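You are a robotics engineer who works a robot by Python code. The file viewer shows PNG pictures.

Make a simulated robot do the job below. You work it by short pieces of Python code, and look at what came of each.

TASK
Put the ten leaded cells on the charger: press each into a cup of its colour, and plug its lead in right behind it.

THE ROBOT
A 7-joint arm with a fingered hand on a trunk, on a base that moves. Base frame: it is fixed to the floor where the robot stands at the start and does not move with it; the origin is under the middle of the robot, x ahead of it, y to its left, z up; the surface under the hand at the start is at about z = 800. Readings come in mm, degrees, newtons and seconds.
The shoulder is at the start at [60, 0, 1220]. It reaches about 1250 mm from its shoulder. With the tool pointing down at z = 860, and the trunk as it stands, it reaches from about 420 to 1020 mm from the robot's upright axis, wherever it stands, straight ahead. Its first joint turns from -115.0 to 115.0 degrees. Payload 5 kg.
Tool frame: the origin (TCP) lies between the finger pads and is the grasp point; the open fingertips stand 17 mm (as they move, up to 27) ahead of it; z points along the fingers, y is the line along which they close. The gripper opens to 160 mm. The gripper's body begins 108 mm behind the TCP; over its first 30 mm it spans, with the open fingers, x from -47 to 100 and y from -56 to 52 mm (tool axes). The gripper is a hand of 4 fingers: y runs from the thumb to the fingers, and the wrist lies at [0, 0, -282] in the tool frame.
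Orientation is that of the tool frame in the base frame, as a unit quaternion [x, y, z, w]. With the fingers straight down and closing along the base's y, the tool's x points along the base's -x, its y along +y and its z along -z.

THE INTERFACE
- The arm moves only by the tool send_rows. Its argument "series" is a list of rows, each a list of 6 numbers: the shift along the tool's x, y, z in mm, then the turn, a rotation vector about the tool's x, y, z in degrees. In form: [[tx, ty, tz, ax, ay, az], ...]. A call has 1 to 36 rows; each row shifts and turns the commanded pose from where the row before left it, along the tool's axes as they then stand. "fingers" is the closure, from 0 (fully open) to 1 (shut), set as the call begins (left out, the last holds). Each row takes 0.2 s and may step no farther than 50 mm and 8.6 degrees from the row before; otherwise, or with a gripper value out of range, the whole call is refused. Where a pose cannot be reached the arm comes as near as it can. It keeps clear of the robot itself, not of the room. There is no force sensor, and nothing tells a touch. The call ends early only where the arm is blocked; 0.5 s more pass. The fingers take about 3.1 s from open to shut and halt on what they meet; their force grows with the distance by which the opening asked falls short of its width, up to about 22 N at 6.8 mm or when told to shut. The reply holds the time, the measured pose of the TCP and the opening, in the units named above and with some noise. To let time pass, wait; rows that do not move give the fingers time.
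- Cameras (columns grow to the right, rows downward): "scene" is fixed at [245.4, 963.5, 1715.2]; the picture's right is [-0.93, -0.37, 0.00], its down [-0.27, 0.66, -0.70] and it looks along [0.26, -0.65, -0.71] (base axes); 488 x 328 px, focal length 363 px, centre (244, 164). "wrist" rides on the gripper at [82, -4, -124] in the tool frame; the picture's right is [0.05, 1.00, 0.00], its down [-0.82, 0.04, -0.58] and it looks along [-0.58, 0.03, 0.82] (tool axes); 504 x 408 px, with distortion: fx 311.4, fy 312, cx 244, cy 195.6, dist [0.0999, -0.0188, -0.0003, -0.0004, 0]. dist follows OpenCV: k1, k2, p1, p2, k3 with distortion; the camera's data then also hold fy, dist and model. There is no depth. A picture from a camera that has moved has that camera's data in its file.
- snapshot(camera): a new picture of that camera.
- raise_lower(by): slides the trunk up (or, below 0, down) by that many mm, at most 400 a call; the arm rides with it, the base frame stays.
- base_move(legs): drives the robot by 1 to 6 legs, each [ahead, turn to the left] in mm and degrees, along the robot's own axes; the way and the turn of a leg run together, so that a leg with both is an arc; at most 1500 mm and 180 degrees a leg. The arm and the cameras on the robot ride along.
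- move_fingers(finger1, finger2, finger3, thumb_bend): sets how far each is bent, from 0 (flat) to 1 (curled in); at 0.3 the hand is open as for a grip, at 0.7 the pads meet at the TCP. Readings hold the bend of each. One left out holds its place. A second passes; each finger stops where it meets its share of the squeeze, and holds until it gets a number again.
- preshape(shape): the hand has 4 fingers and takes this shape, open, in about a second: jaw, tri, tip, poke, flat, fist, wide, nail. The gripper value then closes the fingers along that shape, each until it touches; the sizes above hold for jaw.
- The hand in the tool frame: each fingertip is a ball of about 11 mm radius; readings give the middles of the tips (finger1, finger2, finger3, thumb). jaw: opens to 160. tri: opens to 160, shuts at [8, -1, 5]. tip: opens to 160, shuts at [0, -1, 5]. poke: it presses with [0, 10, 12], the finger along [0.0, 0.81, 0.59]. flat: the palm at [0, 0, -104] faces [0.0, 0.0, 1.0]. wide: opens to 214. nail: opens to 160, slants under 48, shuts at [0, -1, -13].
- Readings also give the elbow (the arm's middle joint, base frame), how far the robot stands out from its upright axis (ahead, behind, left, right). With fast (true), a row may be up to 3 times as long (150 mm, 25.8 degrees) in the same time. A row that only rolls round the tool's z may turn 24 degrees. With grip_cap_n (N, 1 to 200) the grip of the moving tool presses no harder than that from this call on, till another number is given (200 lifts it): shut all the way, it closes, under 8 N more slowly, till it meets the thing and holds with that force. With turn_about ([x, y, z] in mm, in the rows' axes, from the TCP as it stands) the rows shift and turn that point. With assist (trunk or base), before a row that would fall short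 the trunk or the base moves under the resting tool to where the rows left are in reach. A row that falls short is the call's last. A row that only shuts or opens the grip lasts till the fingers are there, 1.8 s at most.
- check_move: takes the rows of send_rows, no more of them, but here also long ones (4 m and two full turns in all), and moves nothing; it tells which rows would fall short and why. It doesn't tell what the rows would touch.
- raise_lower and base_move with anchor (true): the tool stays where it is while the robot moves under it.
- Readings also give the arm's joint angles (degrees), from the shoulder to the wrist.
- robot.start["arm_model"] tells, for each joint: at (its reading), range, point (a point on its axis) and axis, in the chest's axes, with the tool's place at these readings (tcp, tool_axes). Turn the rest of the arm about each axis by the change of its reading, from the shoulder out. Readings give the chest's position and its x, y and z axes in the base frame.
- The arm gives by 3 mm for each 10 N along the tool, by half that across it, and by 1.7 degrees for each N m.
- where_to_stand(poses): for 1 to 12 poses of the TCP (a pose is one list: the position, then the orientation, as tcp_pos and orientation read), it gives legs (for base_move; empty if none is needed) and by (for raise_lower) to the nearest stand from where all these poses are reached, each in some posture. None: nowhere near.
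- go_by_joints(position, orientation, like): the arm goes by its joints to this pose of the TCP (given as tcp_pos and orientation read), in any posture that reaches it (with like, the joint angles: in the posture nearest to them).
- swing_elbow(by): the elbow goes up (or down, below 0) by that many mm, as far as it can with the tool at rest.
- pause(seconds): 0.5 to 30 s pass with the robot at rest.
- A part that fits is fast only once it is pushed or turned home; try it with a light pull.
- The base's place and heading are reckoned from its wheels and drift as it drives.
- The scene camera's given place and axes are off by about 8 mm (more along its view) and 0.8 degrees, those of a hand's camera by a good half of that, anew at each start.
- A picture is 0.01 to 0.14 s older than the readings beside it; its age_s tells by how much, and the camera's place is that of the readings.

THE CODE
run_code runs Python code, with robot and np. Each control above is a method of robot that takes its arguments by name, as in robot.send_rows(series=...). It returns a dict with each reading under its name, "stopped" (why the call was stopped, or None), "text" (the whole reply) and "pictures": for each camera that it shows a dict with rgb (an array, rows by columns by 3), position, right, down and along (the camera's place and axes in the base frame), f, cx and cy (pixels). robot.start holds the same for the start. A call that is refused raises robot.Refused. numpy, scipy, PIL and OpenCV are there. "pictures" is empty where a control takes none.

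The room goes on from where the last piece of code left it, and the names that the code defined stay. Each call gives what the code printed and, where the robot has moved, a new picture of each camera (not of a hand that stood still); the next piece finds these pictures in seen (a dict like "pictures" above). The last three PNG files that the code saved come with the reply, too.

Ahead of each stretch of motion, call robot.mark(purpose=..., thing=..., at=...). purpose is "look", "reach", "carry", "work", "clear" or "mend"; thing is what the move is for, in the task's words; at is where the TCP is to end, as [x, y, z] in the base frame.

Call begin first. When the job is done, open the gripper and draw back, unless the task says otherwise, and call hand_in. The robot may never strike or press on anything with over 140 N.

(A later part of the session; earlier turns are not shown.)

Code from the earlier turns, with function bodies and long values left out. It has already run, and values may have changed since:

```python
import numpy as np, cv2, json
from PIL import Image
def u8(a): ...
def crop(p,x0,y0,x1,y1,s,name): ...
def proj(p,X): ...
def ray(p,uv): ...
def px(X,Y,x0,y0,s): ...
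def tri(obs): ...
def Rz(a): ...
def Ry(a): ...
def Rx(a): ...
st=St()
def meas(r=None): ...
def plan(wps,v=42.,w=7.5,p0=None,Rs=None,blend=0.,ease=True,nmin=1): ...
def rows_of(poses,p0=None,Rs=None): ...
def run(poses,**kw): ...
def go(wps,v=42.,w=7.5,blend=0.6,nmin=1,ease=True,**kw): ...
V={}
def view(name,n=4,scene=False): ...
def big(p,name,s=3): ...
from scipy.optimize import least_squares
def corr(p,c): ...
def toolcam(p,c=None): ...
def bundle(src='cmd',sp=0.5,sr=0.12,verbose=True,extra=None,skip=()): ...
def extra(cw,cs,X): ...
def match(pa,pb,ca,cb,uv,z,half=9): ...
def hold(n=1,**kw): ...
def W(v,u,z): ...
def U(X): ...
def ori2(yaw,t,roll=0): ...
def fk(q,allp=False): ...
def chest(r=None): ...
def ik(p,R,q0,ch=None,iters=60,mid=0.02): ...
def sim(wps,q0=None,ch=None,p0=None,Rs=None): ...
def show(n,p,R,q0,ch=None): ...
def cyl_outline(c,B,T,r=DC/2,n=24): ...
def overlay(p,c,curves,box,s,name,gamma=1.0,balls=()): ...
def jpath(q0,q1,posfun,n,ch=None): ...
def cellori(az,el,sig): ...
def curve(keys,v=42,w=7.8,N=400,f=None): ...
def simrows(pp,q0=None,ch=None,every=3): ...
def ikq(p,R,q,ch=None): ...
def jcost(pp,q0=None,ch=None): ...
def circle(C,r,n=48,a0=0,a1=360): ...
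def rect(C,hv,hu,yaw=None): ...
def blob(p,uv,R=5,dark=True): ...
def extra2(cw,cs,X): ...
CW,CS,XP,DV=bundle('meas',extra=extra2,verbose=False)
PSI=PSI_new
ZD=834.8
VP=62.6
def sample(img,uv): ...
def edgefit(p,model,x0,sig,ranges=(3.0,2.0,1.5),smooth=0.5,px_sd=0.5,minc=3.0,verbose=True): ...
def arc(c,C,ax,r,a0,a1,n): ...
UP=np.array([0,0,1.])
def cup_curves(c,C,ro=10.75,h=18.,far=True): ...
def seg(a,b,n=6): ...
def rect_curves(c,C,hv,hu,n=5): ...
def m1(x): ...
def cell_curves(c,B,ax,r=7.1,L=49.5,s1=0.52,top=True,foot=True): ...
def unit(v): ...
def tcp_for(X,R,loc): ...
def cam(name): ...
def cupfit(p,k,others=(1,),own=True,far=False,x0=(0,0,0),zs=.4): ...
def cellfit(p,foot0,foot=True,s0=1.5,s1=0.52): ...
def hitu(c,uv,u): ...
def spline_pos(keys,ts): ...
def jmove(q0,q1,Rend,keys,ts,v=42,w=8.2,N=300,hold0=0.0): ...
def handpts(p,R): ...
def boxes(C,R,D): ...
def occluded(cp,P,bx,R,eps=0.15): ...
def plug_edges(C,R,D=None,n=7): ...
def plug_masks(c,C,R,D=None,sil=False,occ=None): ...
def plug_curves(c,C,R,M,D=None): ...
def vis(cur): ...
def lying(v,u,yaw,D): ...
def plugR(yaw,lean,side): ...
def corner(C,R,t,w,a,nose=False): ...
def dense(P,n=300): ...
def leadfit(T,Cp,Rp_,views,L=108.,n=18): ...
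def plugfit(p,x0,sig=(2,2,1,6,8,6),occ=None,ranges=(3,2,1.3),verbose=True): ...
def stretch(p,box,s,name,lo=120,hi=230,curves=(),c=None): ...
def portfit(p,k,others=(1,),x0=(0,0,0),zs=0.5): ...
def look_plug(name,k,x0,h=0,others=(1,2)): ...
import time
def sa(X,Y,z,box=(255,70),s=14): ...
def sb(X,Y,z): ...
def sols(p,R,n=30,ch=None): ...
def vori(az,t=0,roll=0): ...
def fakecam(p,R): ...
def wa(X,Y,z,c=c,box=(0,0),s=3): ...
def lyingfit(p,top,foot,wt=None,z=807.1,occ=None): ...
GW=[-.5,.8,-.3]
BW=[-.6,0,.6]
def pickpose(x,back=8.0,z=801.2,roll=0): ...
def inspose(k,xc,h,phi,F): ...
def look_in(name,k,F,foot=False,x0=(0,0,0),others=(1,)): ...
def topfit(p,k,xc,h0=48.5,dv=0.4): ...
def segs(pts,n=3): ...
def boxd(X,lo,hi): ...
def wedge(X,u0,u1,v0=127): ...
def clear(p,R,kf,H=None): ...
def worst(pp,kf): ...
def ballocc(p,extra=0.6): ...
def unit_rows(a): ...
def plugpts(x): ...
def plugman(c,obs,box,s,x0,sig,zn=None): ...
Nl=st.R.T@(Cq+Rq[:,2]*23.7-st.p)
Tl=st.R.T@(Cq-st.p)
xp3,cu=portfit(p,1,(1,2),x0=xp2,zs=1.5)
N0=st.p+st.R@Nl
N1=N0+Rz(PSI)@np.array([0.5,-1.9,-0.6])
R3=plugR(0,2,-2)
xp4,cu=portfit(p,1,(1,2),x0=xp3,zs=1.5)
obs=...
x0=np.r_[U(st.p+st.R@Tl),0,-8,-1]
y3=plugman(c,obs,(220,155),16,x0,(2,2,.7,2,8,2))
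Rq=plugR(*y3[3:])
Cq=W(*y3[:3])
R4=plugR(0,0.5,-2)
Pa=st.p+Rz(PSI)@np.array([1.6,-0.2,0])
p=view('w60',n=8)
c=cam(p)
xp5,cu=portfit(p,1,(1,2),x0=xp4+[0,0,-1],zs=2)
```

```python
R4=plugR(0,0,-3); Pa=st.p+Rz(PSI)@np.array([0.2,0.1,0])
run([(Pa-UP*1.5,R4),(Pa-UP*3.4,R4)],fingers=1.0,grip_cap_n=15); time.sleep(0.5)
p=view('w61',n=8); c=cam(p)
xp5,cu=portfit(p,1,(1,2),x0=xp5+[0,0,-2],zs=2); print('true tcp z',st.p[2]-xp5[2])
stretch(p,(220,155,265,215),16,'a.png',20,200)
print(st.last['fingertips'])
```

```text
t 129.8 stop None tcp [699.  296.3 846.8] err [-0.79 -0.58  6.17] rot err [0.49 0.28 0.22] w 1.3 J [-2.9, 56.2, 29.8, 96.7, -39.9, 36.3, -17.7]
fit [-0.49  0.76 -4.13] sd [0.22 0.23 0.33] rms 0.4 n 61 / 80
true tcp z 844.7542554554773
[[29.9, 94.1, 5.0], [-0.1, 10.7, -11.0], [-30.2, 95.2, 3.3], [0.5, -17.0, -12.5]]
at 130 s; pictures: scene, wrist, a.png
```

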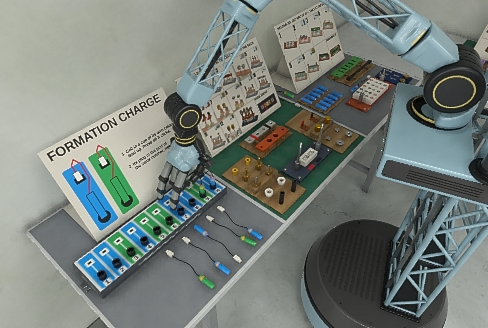

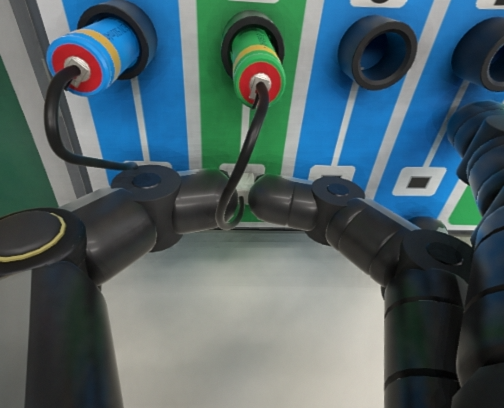

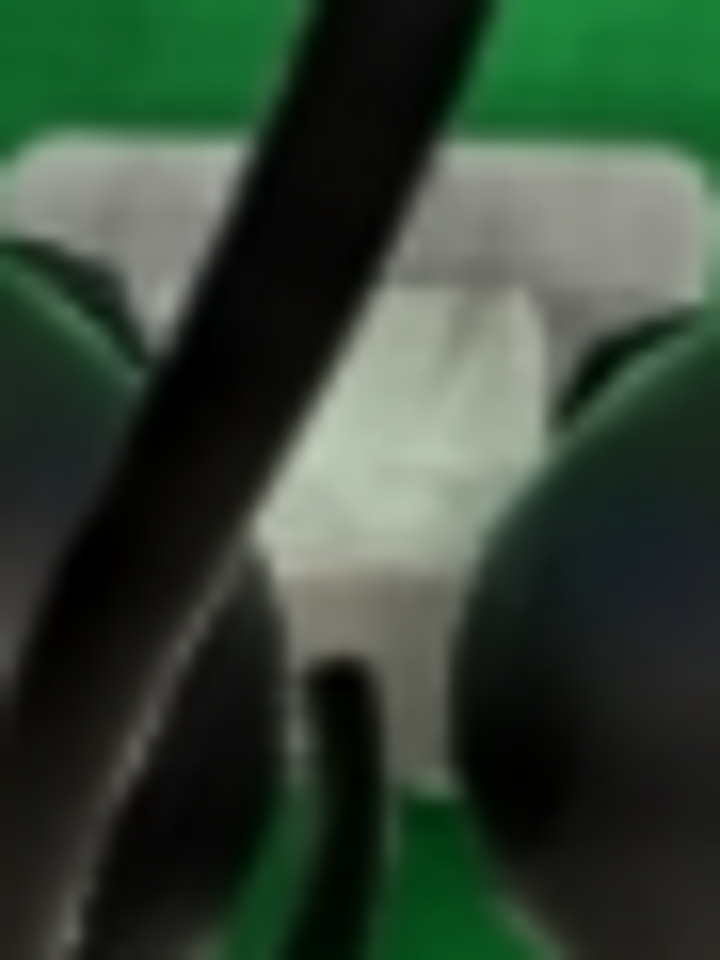

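```python
run([(st.p-UP*1.6,st.R)]); time.sleep(0.4)
p=view('w62',n=8)
xp6,cu=portfit(p,1,(1,2),x0=xp5+[0,0,-1.3],zs=2); print('true tcp z',st.p[2]-xp6[2])
tgt=st.p.copy(); tgt[2]=846.8
robot.mark(purpose='work',thing='light pull on the plug in port 9',at=[float(x) for x in tgt])
go([(tgt,st.R)],v=4,ease=False); time.sleep(0.4)
p=view('w63',n=8)
xp7,cu=portfit(p,1,(1,2),x0=xp5+[0,0,5],zs=2); print('true tcp z',st.p[2]-xp7[2])
ims=[u8(np.clip((V[n]['rgb']-20)/180,0,1)*255)[155:215,220:265] for n in ['w61','w62','w63']]
Image.fromarray(np.hstack(ims)).resize((135*11,60*11),Image.BICUBIC).save('a.png')
```

```text
t 130.2 stop None tcp [699.  296.3 846.5] err [-0.79 -0.58  7.47] rot err [0.47 0.16 0.22] w 1.4 J [-3.0, 56.2, 29.7, 96.7, -39.9, 36.3, -17.7]
fit [-0.56  0.65 -5.38] sd [0.23 0.24 0.34] rms 0.38 n 60 / 80
true tcp z 844.4061848505877
t 130.9 stop None tcp [699.8 295.  848.3] err [ 0.01 -1.88  1.5 ] rot err [0.61 0.26 0.22] w 0.2 J [-2.9, 56.1, 29.9, 96.6, -39.7, 36.5, -17.9]
fit [-1.3   0.36  1.59] sd [0.22 0.22 0.32] rms 0.51 n 61 / 80
true tcp z 845.2067599125343
at 131 s; pictures: scene, wrist, a.png
```

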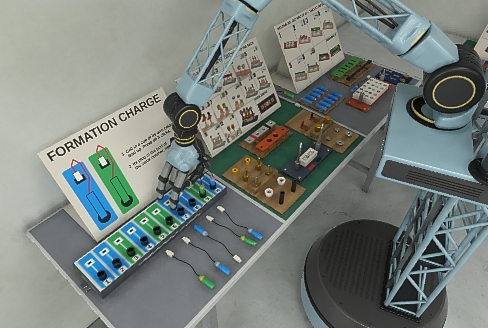

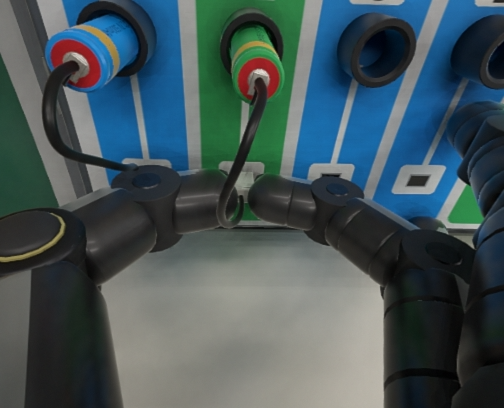

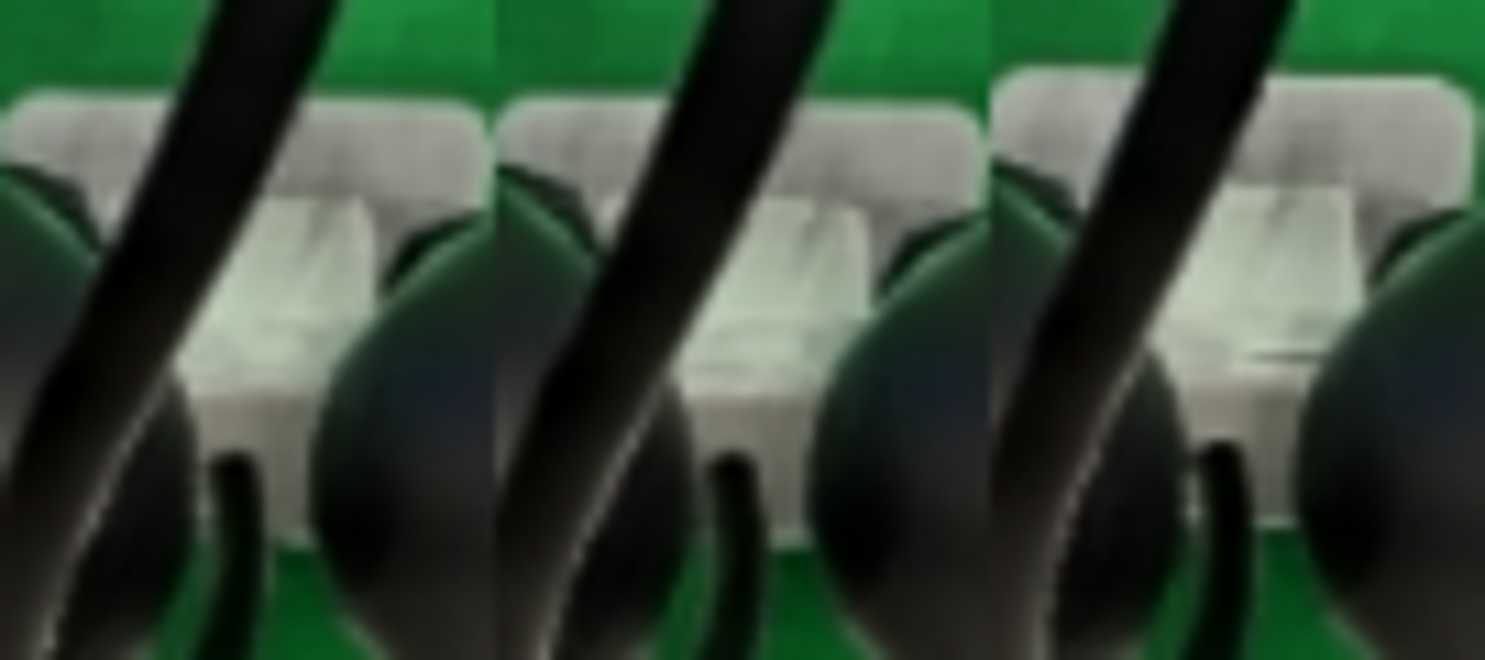

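```python
run([(st.p+UP*2,st.R)]); time.sleep(0.4)
p=view('w64',n=8)
xp7,cu=portfit(p,1,(1,2),x0=xp7,zs=2); print('true tcp z',st.p[2]-xp7[2])
ims=[u8(np.clip((V[n]['rgb']-20)/180,0,1)*255)[150:210,220:265] for n in ['w44','w63','w64']]
Image.fromarray(np.hstack(ims)).resize((135*11,60*11),Image.BICUBIC).save('a.png')
```

```text
t 131.5 stop None tcp [699.6 295.1 850.3] err [-0.19 -1.78  1.5 ] rot err [0.36 0.18 0.22] w 0.0 J [-2.7, 55.9, 29.9, 96.8, -39.6, 36.4, -18.0]
fit [-0.99  1.09  1.15] sd [0.23 0.24 0.35] rms 0.45 n 62 / 80
true tcp z 847.6530773225649
at 131 s; pictures: scene, wrist, a.png
```

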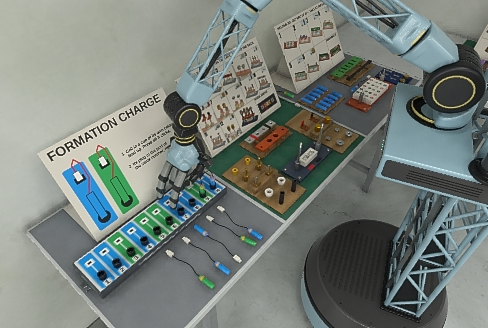

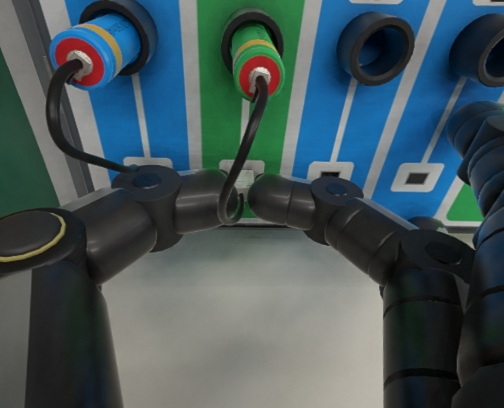

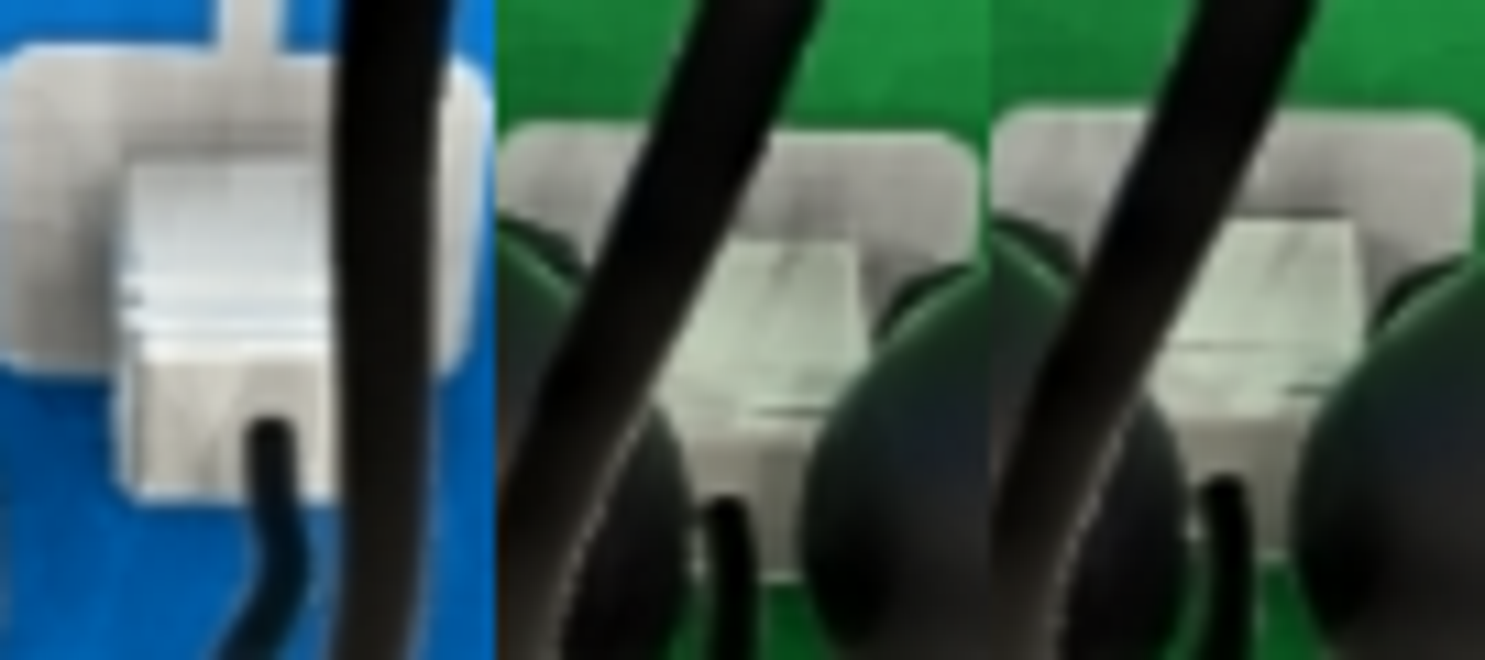

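```python
S=V['w49']['scene']; crop(S,185,160,245,225,16,'a.png')
S=V['w55']['scene']; crop(S,150,125,215,200,14,'b.png')
q=dict(V['w49']); q['rgb']=255*(q['rgb']/255)**0.6; crop(q,0,150,504,408,3,'c.png')
for a,R,r in st.log[-40:]:
    if r['width']>15: print(r['width'],r['bend'],r['fingertips']); break
T=[(r['width'],r.get('shape'),r['bend'],r['fingertips'][1][1:],r['fingertips'][3][1:],r['fingertips'][0][1:]) for a,R,r in st.log]
last=None
for t in T:
    if last is None or abs(t[0]-last[0])>2.5 or t[1]!=last[1]: print(t); last=t
```

```text
21.8 [0.02, 0.7, 0.02, 0.55] [[30.2, 122.2, -13.0], [-0.4, 21.4, -12.2], [-29.3, 123.3, -14.0], [0.5, -23.7, -14.4]]
(66.8, 'tip', [0.05, 0.57, 0.05, 0.49], [36.0, 5.5], [-53.2, 4.8], [118.9, -10.3])
(28.9, 'tip', [0.02, 0.63, 0.02, 0.63], [24.0, 6.0], [-25.3, 4.3], [123.7, -14.4])
(9.9, 'tip', [0.02, 0.68, 0.02, 0.67], [13.5, 5.9], [-19.9, 4.8], [123.7, -14.4])
(0.0, 'tip', [0.18, 0.72, 0.18, 0.71], [5.3, 6.8], [-10.9, 3.1], [105.6, -1.0])
(27.3, 'nail', [0.02, 0.7, 0.02, 0.52], [21.9, -12.4], [-27.6, -13.6], [123.5, -14.1])
(20.7, 'nail', [0.02, 0.71, 0.02, 0.55], [20.4, -12.1], [-22.4, -14.0], [123.2, -14.8])
(8.6, 'nail', [0.12, 0.74, 0.08, 0.59], [12.8, -13.0], [-17.5, -15.8], [112.9, -6.2])
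(116.5, 'fingers', [0.14, 0.73, 0.14, 0.59], [12.6, -11.9], [-17.3, -14.2], [111.2, -4.0])
(22.6, 'nail', [0.02, 0.7, 0.04, 0.55], [21.4, -11.4], [-24.0, -13.9], [124.2, -14.6])
(7.4, 'nail', [0.1, 0.74, 0.1, 0.58], [11.7, -11.9], [-17.5, -14.1], [115.4, -6.7])
(4.5, 'nail', [0.26, 0.74, 0.26, 0.59], [11.7, -11.9], [-16.9, -14.1], [94.6, 4.0])
(23.9, 'nail', [0.03, 0.69, 0.01, 0.55], [22.9, -10.6], [-24.6, -13.7], [121.7, -12.1])
(0.0, 'nail', [0.05, 0.75, 0.03, 0.84], [7.0, -11.8], [-12.1, -12.5], [118.3, -9.5])
(21.8, 'nail', [0.02, 0.7, 0.02, 0.55], [21.4, -12.2], [-23.7, -14.4], [122.2, -13.0])
(0.0, 'nail', [0.04, 0.75, 0.03, 0.62], [6.9, -10.2], [-13.2, -12.2], [121.0, -10.9])
(20.9, 'nail', [0.04, 0.7, 0.03, 0.55], [20.5, -11.5], [-23.3, -14.4], [120.2, -10.7])
(3.6, 'nail', [0.12, 0.74, 0.16, 0.59], [10.8, -10.7], [-15.8, -14.7], [112.7, -5.7])
(22.2, 'nail', [0.01, 0.7, 0.01, 0.54], [22.8, -12.5], [-24.3, -14.3], [125.3, -16.0])
(6.2, 'nail', [0.1, 0.73, 0.09, 0.59], [12.4, -12.1], [-17.5, -14.0], [115.7, -8.0])
(3.4, 'nail', [0.27, 0.74, 0.21, 0.59], [12.5, -11.2], [-16.9, -12.9], [93.7, 4.0])
(22.6, 'nail', [0.03, 0.7, 0.01, 0.55], [20.8, -12.6], [-24.2, -14.4], [123.5, -14.7])
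(2.4, 'nail', [0.07, 0.74, 0.08, 0.59], [9.9, -10.1], [-17.0, -12.5], [118.2, -10.1])
at 131 s; pictures: a.png, b.png, c.png
```

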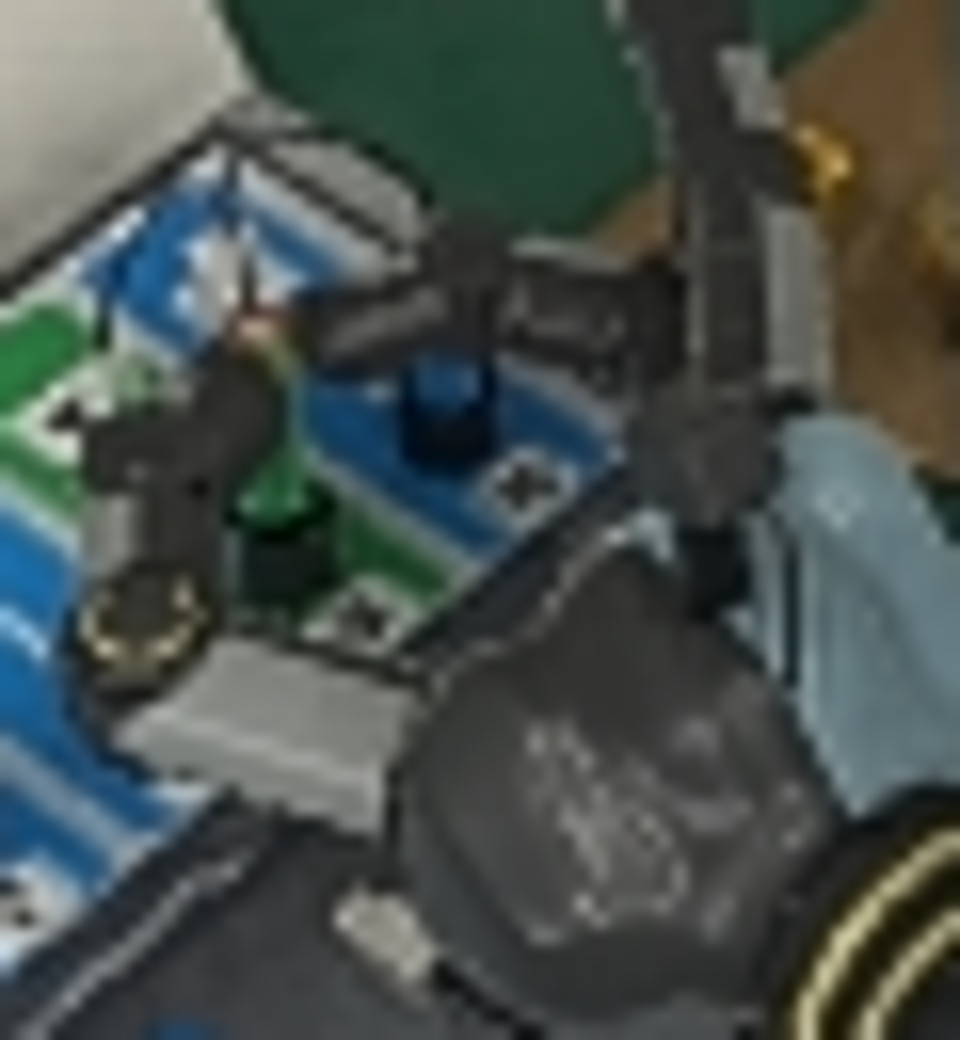

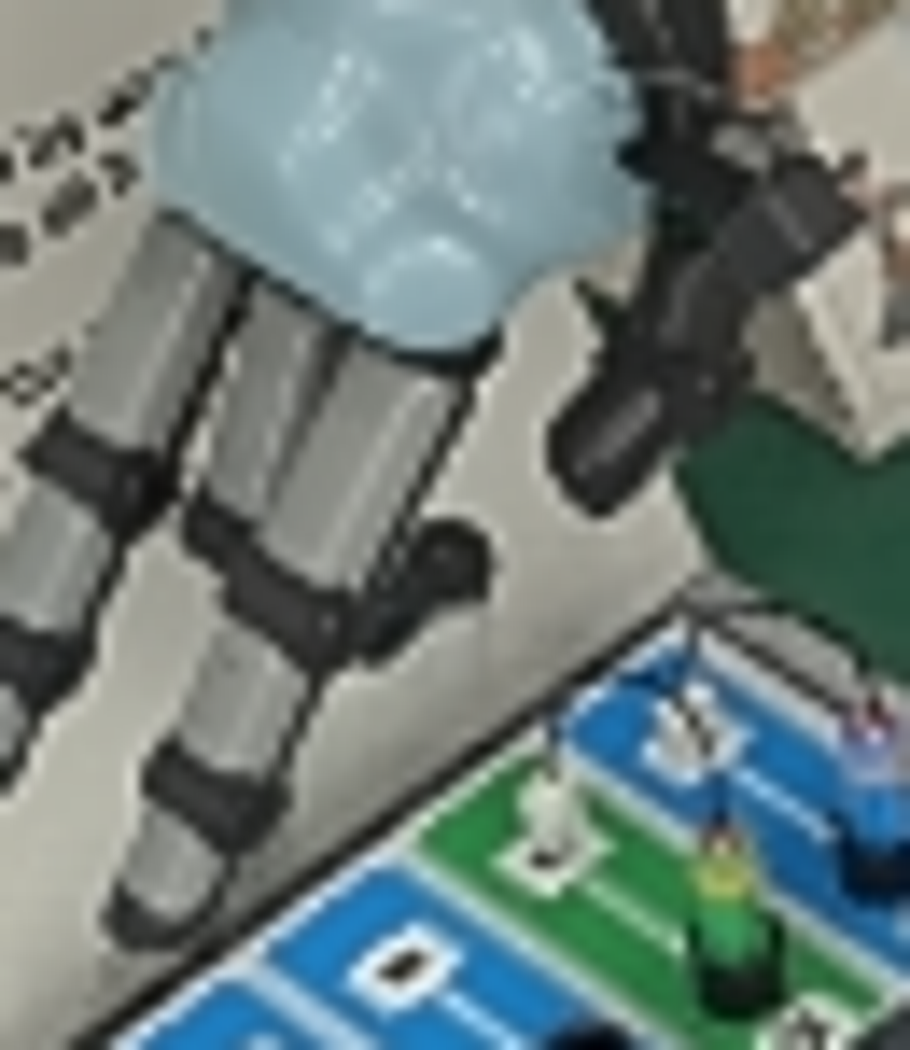

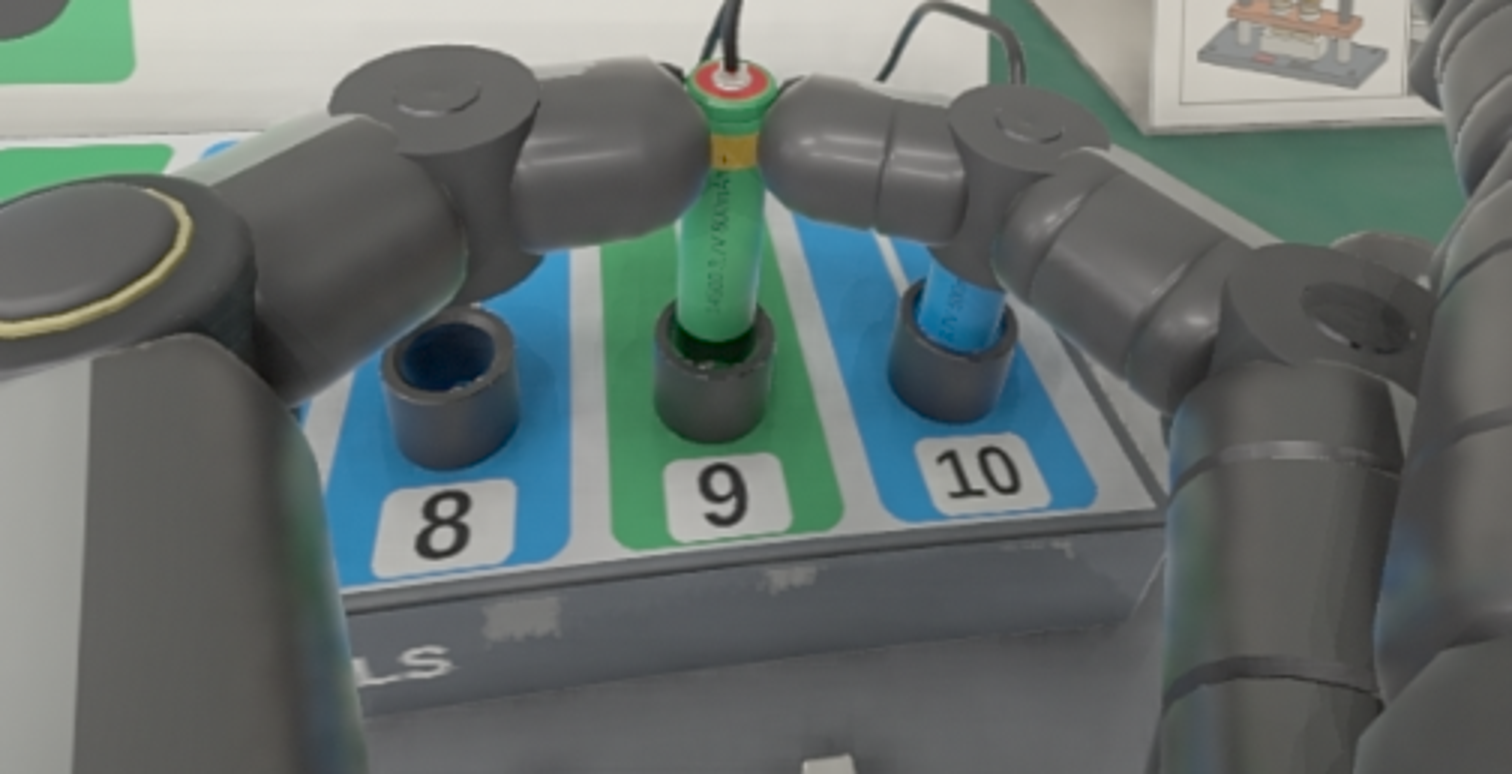

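```python
tc=toolcam(V['w49'])
def pp3(X,Y): return px(X,Y,0,150,3)
def sym(f,b):
    so=least_squares(lambda x: np.r_[proj(tc,np.array([x[0],x[1],x[2]]))-pp3(*f),proj(tc,np.array([-x[0],x[1],x[2]]))-pp3(*b)],[15,0,-20]); return so.x,so.fun
for n,f,b,rw in (('thumb d',(437,95),(462,258),104),('f2 d',(1028,123),(988,252),79)):
    x,e=sym(f,b); d=(x-tc['position'])@tc['along']; print(n,x,np.round(e,1),'r',rw/3*d/311)
def atx(uv,h):
    d=ray(tc,uv); return tc['position']+d*(h-tc['position'][0])/d[0]
for h in (14,16,18,20,22): print(h,atx(pp3(55,262),h),atx(pp3(1355,317),h))
tp,tR=V['w49']['cmd']; cs9=corr(V['w49']['scene'],CS)
X,e=tri([(cs9,px(138,620,185,160,16)),(cam('w49'),pp3(55,262))]); print((X-tp)@tR,e)
print(V['w49']['tips'])
```

```text
thumb d [ 13.83 -39.56 -22.29] [ 0.2 -0.  -0.3  0. ] r 13.231479190100904
f2 d [ 11.59  37.09 -19.23] [-0.3 -0.1  0.4  0.1] r 10.643956022828181
14 [ 14.   -66.36 -53.97] [ 14.    58.96 -55.02]
16 [ 16.   -64.58 -56.04] [ 16.    56.96 -57.06]
18 [ 18.   -62.79 -58.11] [ 18.    54.96 -59.1 ]
20 [ 20.   -61.   -60.19] [ 20.    52.96 -61.14]
22 [ 22.   -59.22 -62.26] [ 22.    50.96 -63.18]
[ 16.07 -64.75 -55.27] [array([0.1, 0.2]), array([ 0.9, -2.2])]
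[[ 30.3 101.1   2.5]
 [  0.1  13.4 -11.8]
 [-30.2 110.   -3.6]
 [ -0.2 -17.5 -14. ]]
at 131 s; pictures: none, as the robot has not moved
```

```python
for a,R,r in st.log[:16]:
    print(np.round(U(a),1),np.round(U(r['tcp_pos']),1),r['clock'],r.get('shape'),r['width'],r['bend'],r['fingertips'][1],r['fingertips'][3],np.round(R[2],2))
for n in ['w2','w3','w4','w5','w6','w7','w8']:
    p=V[n]; print(n,np.round(U(p['cmd'][0]),1) if 'cmd' in p else None,p.get('width'))
ims=[u8(255*(np.clip(V[n]['rgb'],0,255)/255)**0.6) for n in ['w3','w4','w5','w6']]
Image.fromarray(np.vstack([np.hstack(ims[:2]),np.hstack(ims[2:])])).resize((1512,1224),Image.BICUBIC).save('a.png')
```

```text
[-116.3    6.2 1010. ] [-116.6    4.8 1009. ] 2.8 tip 66.8 [0.05, 0.57, 0.05, 0.49] [-0.3, 36.0, 5.5] [-0.1, -53.2, 4.8] [ 0.21  0.   -0.98]
[-179.7  -16.   869.5] [-179.5  -15.8  870. ] 5.4 tip 28.9 [0.02, 0.63, 0.02, 0.63] [-0.1, 24.0, 6.0] [0.1, -25.3, 4.3] [ 0.44  0.   -0.9 ]
[-190.8  -17.4  816.5] [-190.9  -19.2  818.8] 6.7 tip 29.2 [0.02, 0.63, 0.02, 0.63] [-0.1, 24.0, 6.0] [0.1, -25.3, 4.3] [ 0.52  0.   -0.86]
[-190.8  -17.4  817.5] [-189.8  -19.3  819.8] 7.8 tip 9.9 [0.02, 0.68, 0.02, 0.67] [-0.9, 13.5, 5.9] [0.6, -19.9, 4.8] [ 0.52  0.   -0.86]
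[-180.4  -17.2  892.5] [-181.1  -17.2  892.1] 10.1 tip 0.0 [0.18, 0.72, 0.18, 0.71] [-0.1, 5.3, 6.8] [-0.1, -10.9, 3.1] [ 0.52  0.   -0.86]
[-187.3  -18.   908. ] [-187.4  -17.8  908.3] 11.3 tip 0.0 [0.27, 0.72, 0.27, 0.71] [-0.1, 5.3, 6.8] [-0.1, -10.9, 3.1] [ 0.17  0.   -0.98]
[-187.3  -18.   908. ] [-187.6  -17.8  908.1] 15.3 nail 27.3 [0.02, 0.7, 0.02, 0.52] [0.4, 21.9, -12.4] [0.2, -27.6, -13.6] [ 0.17  0.   -0.98]
[-191.7  -19.6  805.5] [-193.2  -19.   805.6] 16.7 nail 20.7 [0.02, 0.71, 0.02, 0.55] [-0.4, 20.4, -12.1] [0.4, -22.4, -14.0] [ 0.07  0.   -1.  ]
[-191.7  -20.9  799.2] [-191.6  -20.2  802.4] 17.6 nail 21.8 [0.02, 0.71, 0.02, 0.55] [-0.4, 20.4, -12.1] [0.4, -22.4, -14.0] [ 0.07  0.   -1.  ]
[-191.7  -20.9  799.2] [-191.4  -20.6  801.6] 19.1 nail 8.6 [0.12, 0.74, 0.08, 0.59] [0.0, 12.8, -13.0] [-0.2, -17.5, -15.8] [ 0.07  0.   -1.  ]
[-191.7  -20.9  839.2] [-191.1  -21.9  839.9] 21.5 nail 6.6 [0.23, 0.73, 0.23, 0.59] [0.2, 12.6, -11.9] [0.1, -16.9, -14.4] [ 0.07  0.   -1.  ]
[-129.4  344.6  960. ] [-128.6  343.7  961.2] 24.8 nail 6.5 [0.23, 0.73, 0.23, 0.59] [0.2, 12.6, -11.9] [0.1, -16.9, -14.4] [ 0.  0. -1.]
[-189.3  382.7  818. ] [-189.5  382.7  819.9] 27.1 nail 6.5 [0.23, 0.73, 0.23, 0.59] [0.2, 12.6, -11.9] [0.1, -16.9, -14.4] [ 0.  0. -1.]
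[-190.3  382.7  802. ] [-189.3  381.7  804.4] 29.2 fingers 116.5 [0.14, 0.73, 0.14, 0.59] [0.2, 12.6, -11.9] [0.2, -17.3, -14.2] [ 0.03  0.   -1.  ]
[-190.3  382.7  802. ] [-190.5  381.7  801.9] 30.7 nail 22.6 [0.02, 0.7, 0.04, 0.55] [-0.4, 21.4, -11.4] [-0.5, -24.0, -13.9] [ 0.03  0.   -1.  ]
[-185.8  378.6  810.2] [-185.7  378.3  809.7] 34.6 nail 22.7 [0.01, 0.7, 0.01, 0.55] [-0.4, 21.4, -11.4] [-0.5, -24.0, -13.9] [ 0.  0. -1.]
w2 [-179.7  -16.   869.5] 28.9
w3 [-190.8  -17.4  816.5] 29.2
w4 [-190.8  -17.4  817.5] 9.9
w5 [-180.4  -17.2  892.5] 0.0
w6 [-187.3  -18.   908. ] 27.3
w7 [-191.7  -19.6  805.5] 20.7
w8 [-191.7  -20.9  799.2] 8.6
at 131 s; pictures: a.png
```

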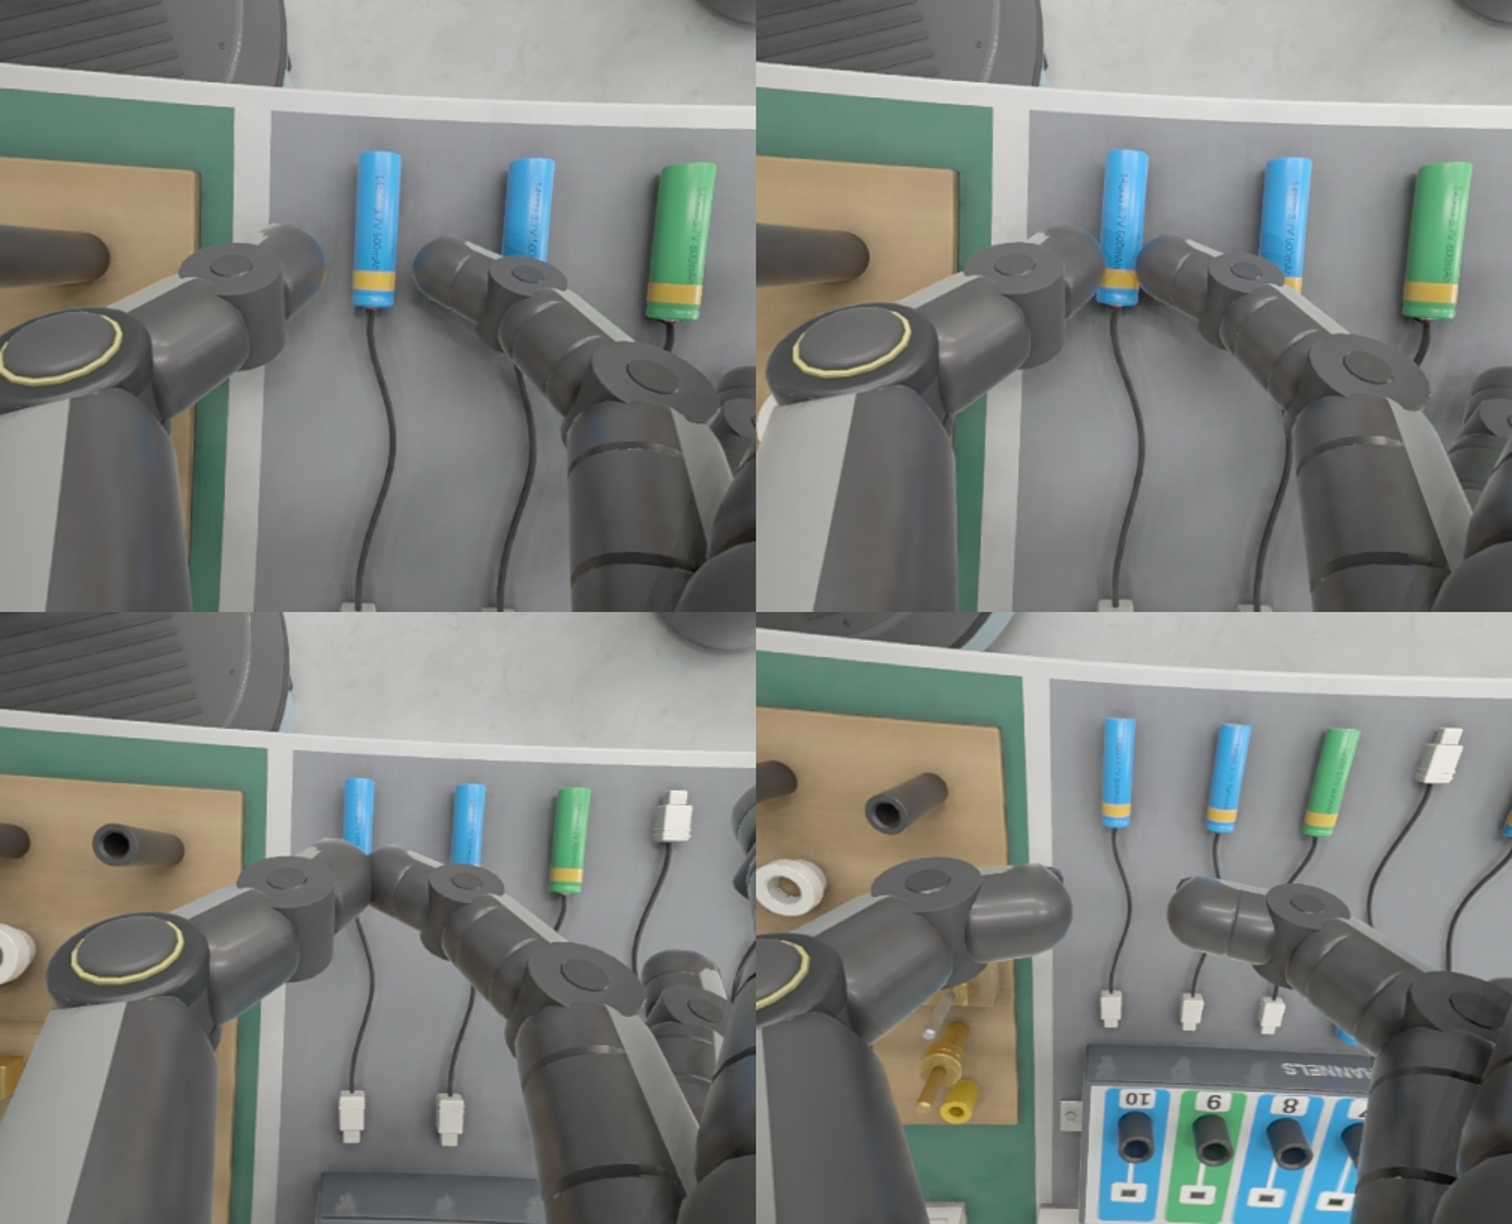

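```python
c5=cam('w45'); S=V['w55']['scene']; cs=corr(S,CS)
print('plain',wa(912,752,813,c5),wa(890,826,813,c5),'next',wa(848,748,813,c5),wa(826,818,813,c5))
# scene-to-wrist offset near the gap
OFF=np.array([-2,11.,0])
crop(S,235,95,345,165,13,'a.png')
```

```text
plain [  31.2 -635.1  813. ] [  82.6 -630.4  813. ] next [  34.5 -665.2  813. ] [  83.2 -663.2  813. ]
at 131 s; pictures: a.png
```

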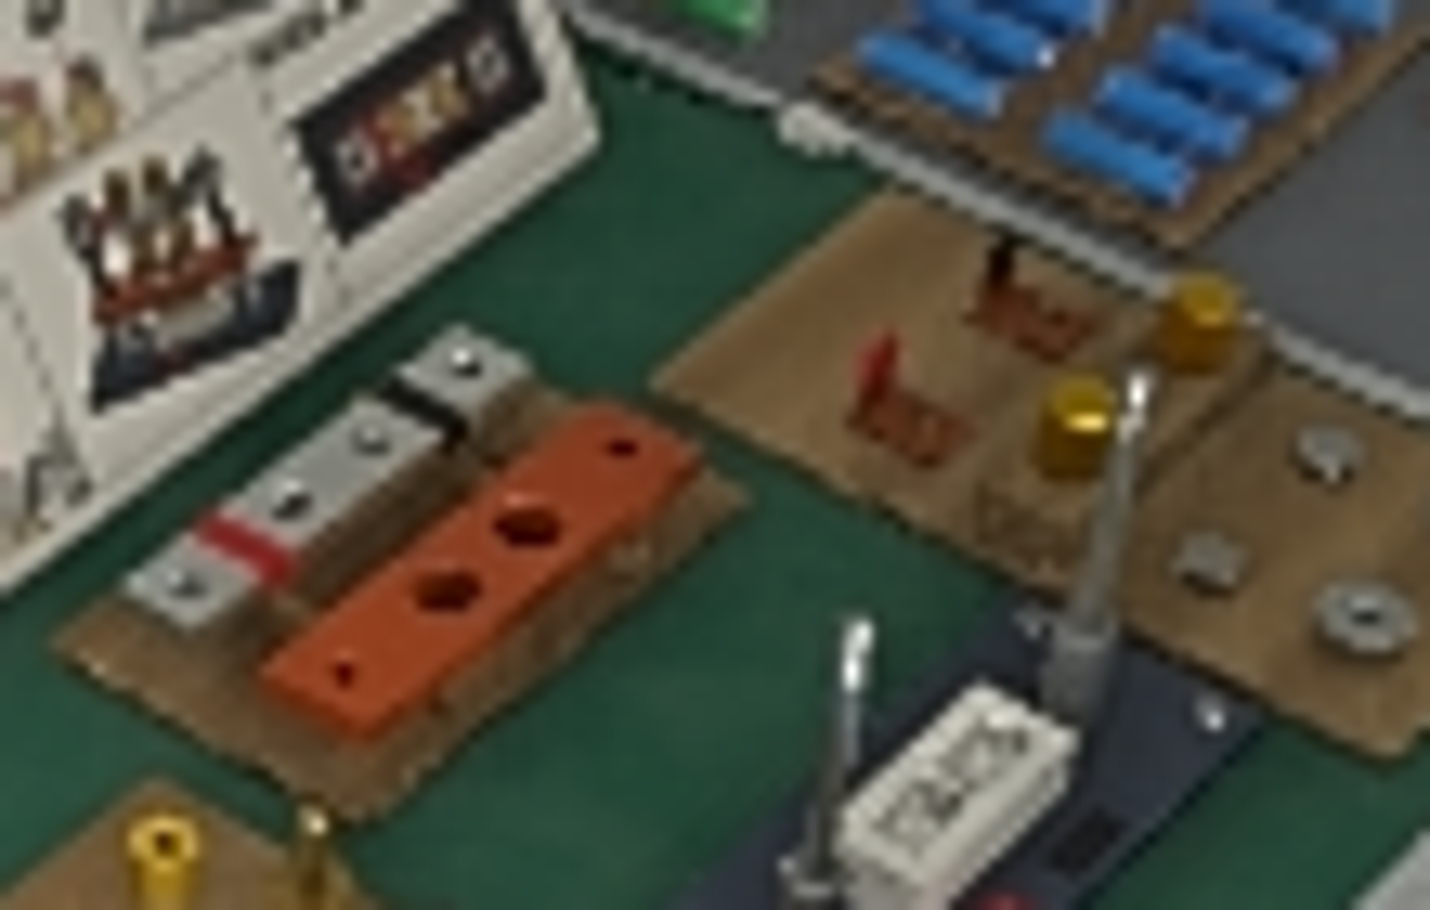

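```python
def sc_(X,Y,z): return sa(X,Y,z,(235,95),13)
print('tray2',sc_(648,383,806),sc_(900,188,806))
print('bar tray',sc_(750,492,806),sc_(50,640,806),sc_(355,820,806))
print('grey bar',sc_(462,325,826),sc_(530,368,826),'orange',sc_(598,398,826),sc_(700,450,826))
print('terminals',sc_(990,315,810),sc_(1070,340,810),hitu(cs,px(1005,243,235,95,13),-555),sc_(868,415,810))
print('caps',sc_(1195,355,820),sc_(1075,460,820),'board2',sc_(598,140,800))
```

```text
tray2 [  36. -451.  806.] [  33. -587.  806.]
bar tray [ -19. -428.  806.] [  97. -239.  806.] [ -17. -237.  806.]
grey bar [  82. -415.  826.] [  53. -411.  826.] orange [  29. -413.  826.] [  -9. -413.  826.]
terminals [ -28. -544.  810.] [ -54. -550.  810.] [ -23.8  -555.    829.52] [ -27. -477.  810.]
caps [ -93. -556.  820.] [ -93. -488.  820.] board2 [ 128. -552.  800.]
at 131 s; pictures: none, as the robot has not moved
```

```python
p_=U(st.p)
def vo(az,side=0,pitch=0): return Rz(PSI+az)@Ry(-pitch)@Rx(-side)@np.diag([1.,-1,-1])   # side>0 lifts the fingers' side, pitch>0 lifts the camera's side
print(np.round(vo(180,3)-plugR(0,0,-3),3).max(), vo(90,7)[2])
wps=[(W(p_[0],p_[1],918),vo(180,3),30),(W(35,-20,990),vo(172,3)),(W(10,-380,1015),vo(110,5)),(W(45,-585,985),vo(90,7)),(W(62,-596,925),vo(90,7),25)]
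pp=plan(wps,v=46,blend=1.0); cst,E,Q=jcost(pp); print(len(pp),E,np.round(Q[-1]),Q[:,3].max()); print(worst(pp[5:],1))
assert 'every row is in reach' in robot.check_move(series=rows_of(pp))['text']
robot.mark(purpose='clear',thing='plug in port 9',at=[float(x) for x in wps[0][0]])
hold(1,fingers=0.86,grip_cap_n=5); view('w65',n=6)
robot.mark(purpose='reach',thing='plug of the blue cell in the gap',at=[float(x) for x in W(72,-592,803)])
run(pp); time.sleep(0.5)
p=view('w66',n=10,scene=True); big(p,'a.png',3)
```

```text
0.0 [ 0.    0.12 -0.99]
22 0.0003550541368273163 [ 47.  33.  12. 126. -16.  15.  -4.] 134.18813931760658
{'sign': (107, 3), 'b2': (27, 16), 'b3': (31, 16), 'leads': (76, 0), 'cups': (142, 0), 'deck': (157, 0), 'table': (125, 16), 'posts': (131, 8)}
t 133.0 stop None tcp [698.9 297.  850.1] err [-0.89  0.12  1.3 ] rot err [0.36 0.18 0.22] w 24.1 J [-2.7, 55.9, 30.0, 96.8, -39.6, 36.5, -18.0]
t 137.8 stop None tcp [ 503.4 -321.5  925.7] err [ 0.87 -3.69  0.7 ] rot err [0.12 0.11 0.02] w 23.3 J [46.9, 33.1, 11.5, 125.8, -14.3, 15.8, -5.9]
at 138 s; pictures: scene, wrist, a.png
```

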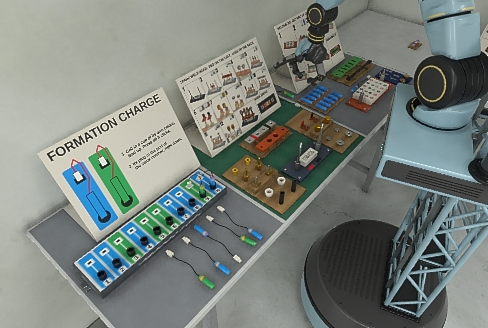

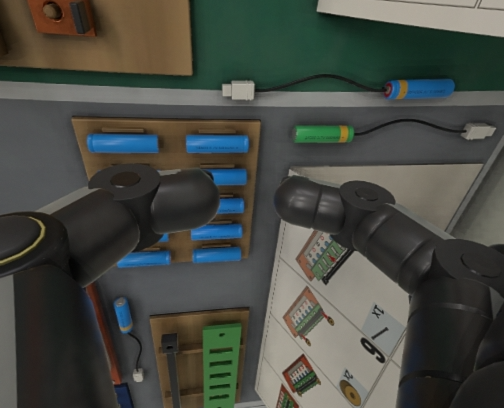

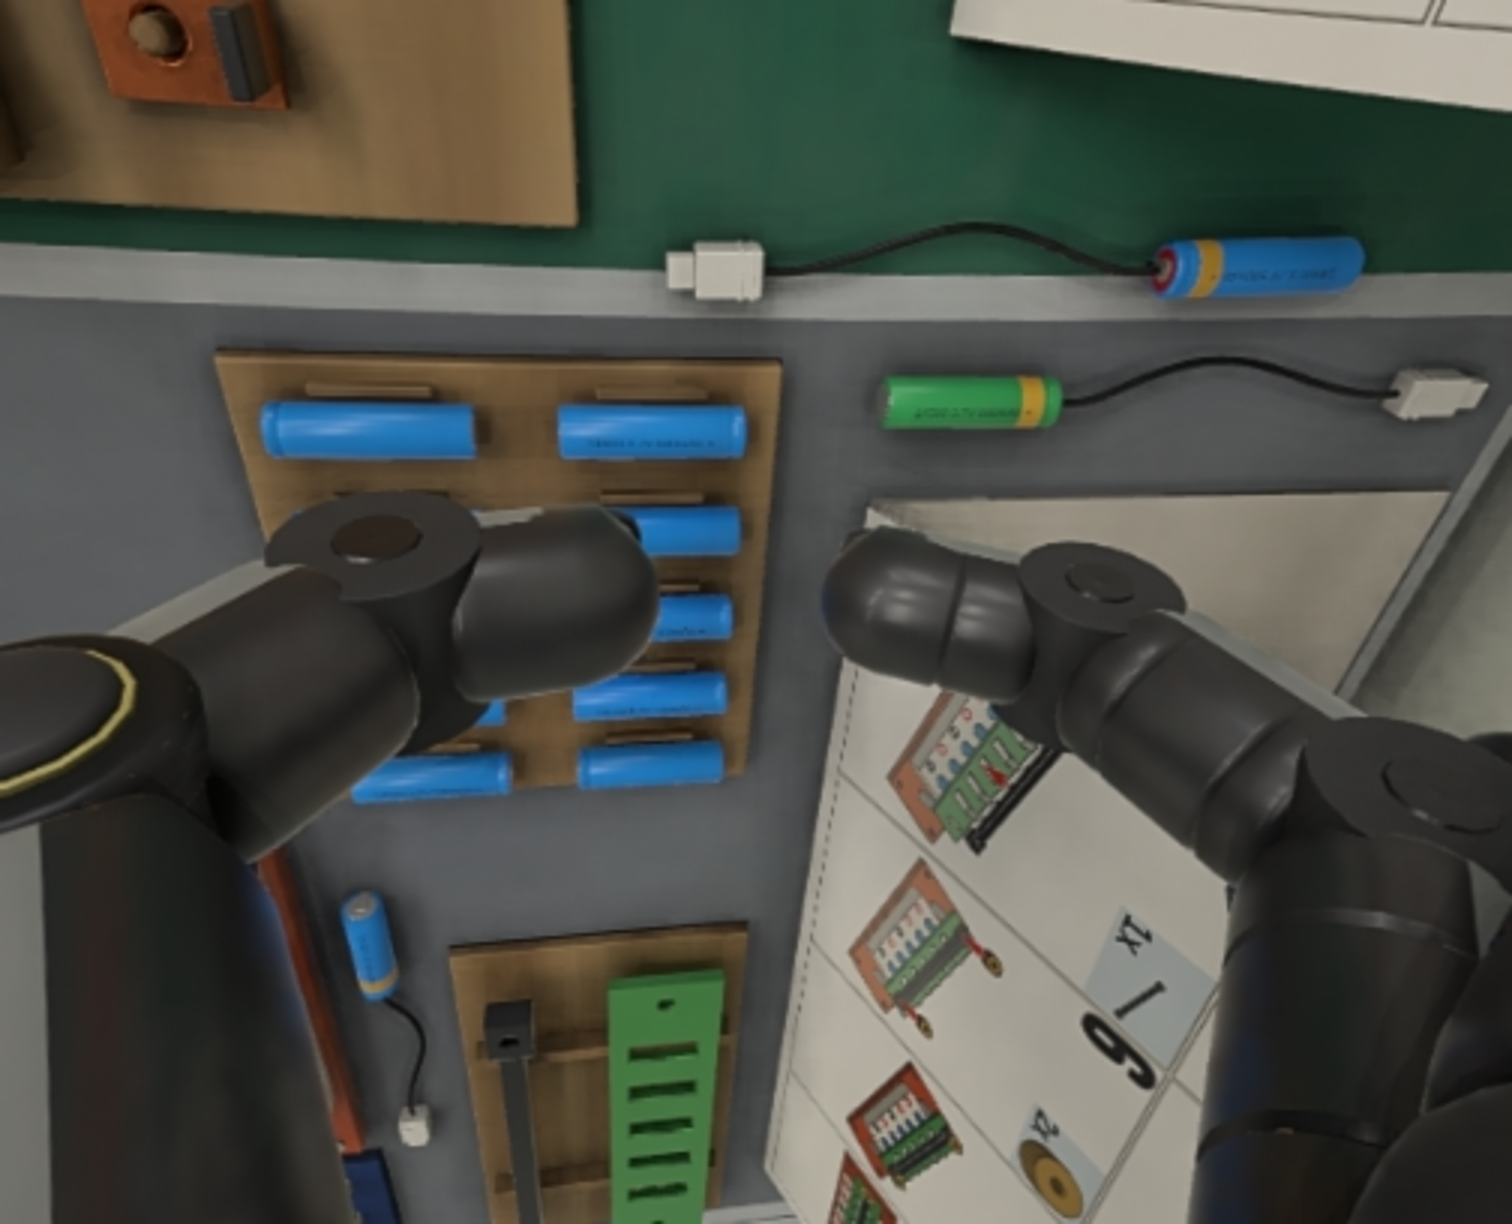

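```python
p=V['w66']; c=cam(p); wb=lambda X,Y,z: wa(X,Y,z,c)
print('H plug nose',wb(668,270,806),'shoulder',wb(694,243,807),wb(694,297,807),'back',wb(763,243,807),wb(760,299,807))
print('H',wb(1168,269,807),wb(1358,262,807))
print('G1',wb(886,402,807),wb(1058,402,807),'plug',wb(1395,393,804),wb(1483,390,804))
print('tray2 corner',wb(577,226,806),wb(0,197,806),'terminal',wb(288,108,815))
print('celltray',wb(217,353,806),wb(781,361,806),wb(745,775,806))
print('plain',wb(560,432,813),wb(745,432,813),wb(263,430,813),wb(474,432,813))
print('board2',wb(951,35,802),'board3',wb(868,508,802),wb(1449,490,800))
print('FB',wb(362,905,807),wb(380,990,807),'plug',wb(413,1108,806),wb(416,1143,805))
print('tray3',wb(451,948,806),wb(747,924,806),'red',wb(362,1150,808),wb(283,860,808),'blue plate',wb(381,1152,806))
print('bar',wb(490,1003,822),wb(530,1003,822),wb(490,1060,822),'pcb',wb(610,985,822),wb(722,972,822))
xH,cu=lyingfit(p,(193,-590),(243,-587),BW); xG,cu2=lyingfit(p,(173,-625),(123,-626),GW)
overlay(p,c,cu+cu2,(200,50,504,170),5,'a.png',0.7); crop(p,90,280,260,408,8,'b.png')
print(U(meas()[0]),U(st.p))
```

```text
H plug nose [  59.5 -589.1  806. ] shoulder [  65.7 -582.2  807. ] [  66.1 -595.3  807. ] back [  83.  -581.8  807. ] [  83.3 -595.6  807. ]
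H [ 192.3 -587.4  807. ] [ 244.6 -585.9  807. ]
G1 [ 121.7 -624.1  807. ] [ 172.7 -624.6  807. ] plug [ 277.8 -624.8  804. ] [ 305.1 -624.4  804. ]
tray2 corner [  37.4 -579.4  806. ] [ -83.2 -579.8  806. ] terminal [ -19.9 -556.8  815. ]
celltray [ -50.2 -613.   806. ] [  90.6 -612.5  806. ] [  91.6 -773.6  806. ]
plain [  30.7 -630.   813. ] [  80.9 -630.1  813. ] [ -42.2 -630.   813. ] [   8.6 -630.1  813. ]
board2 [ 123.7 -537.7  802. ] board3 [ 123.4 -661.6  802. ] [ 318.1 -660.9  800. ]
FB [ -50.6 -828.9  807. ] [ -51.5 -883.3  807. ] plug [ -49.7 -977.6  806. ] [  -52.2 -1010.9   805. ]
tray3 [ -22.1 -861.9  806. ] [  98.6 -863.6  806. ] red [  -74.9 -1004.3   808. ] [ -72. -799.  808.] blue plate [  -68.  -1012.7   806. ]
bar [  -6.7 -876.5  822. ] [   8.6 -879.4  822. ] [  -9.7 -917.1  822. ] pcb [  40.6 -872.7  822. ] [  86.3 -871.   822. ]
fit [ 190.85 -587.52 -178.97] sd [0.18 0.33 0.58] rms 0.63 n 44 / 52
fit [ 173.91 -624.42   -0.41] sd [0.25 0.44 0.76] rms 0.49 n 37 / 52
[  63.97 -599.24  925.7 ] [  62. -596.  925.]
at 138 s; pictures: a.png, b.png
```

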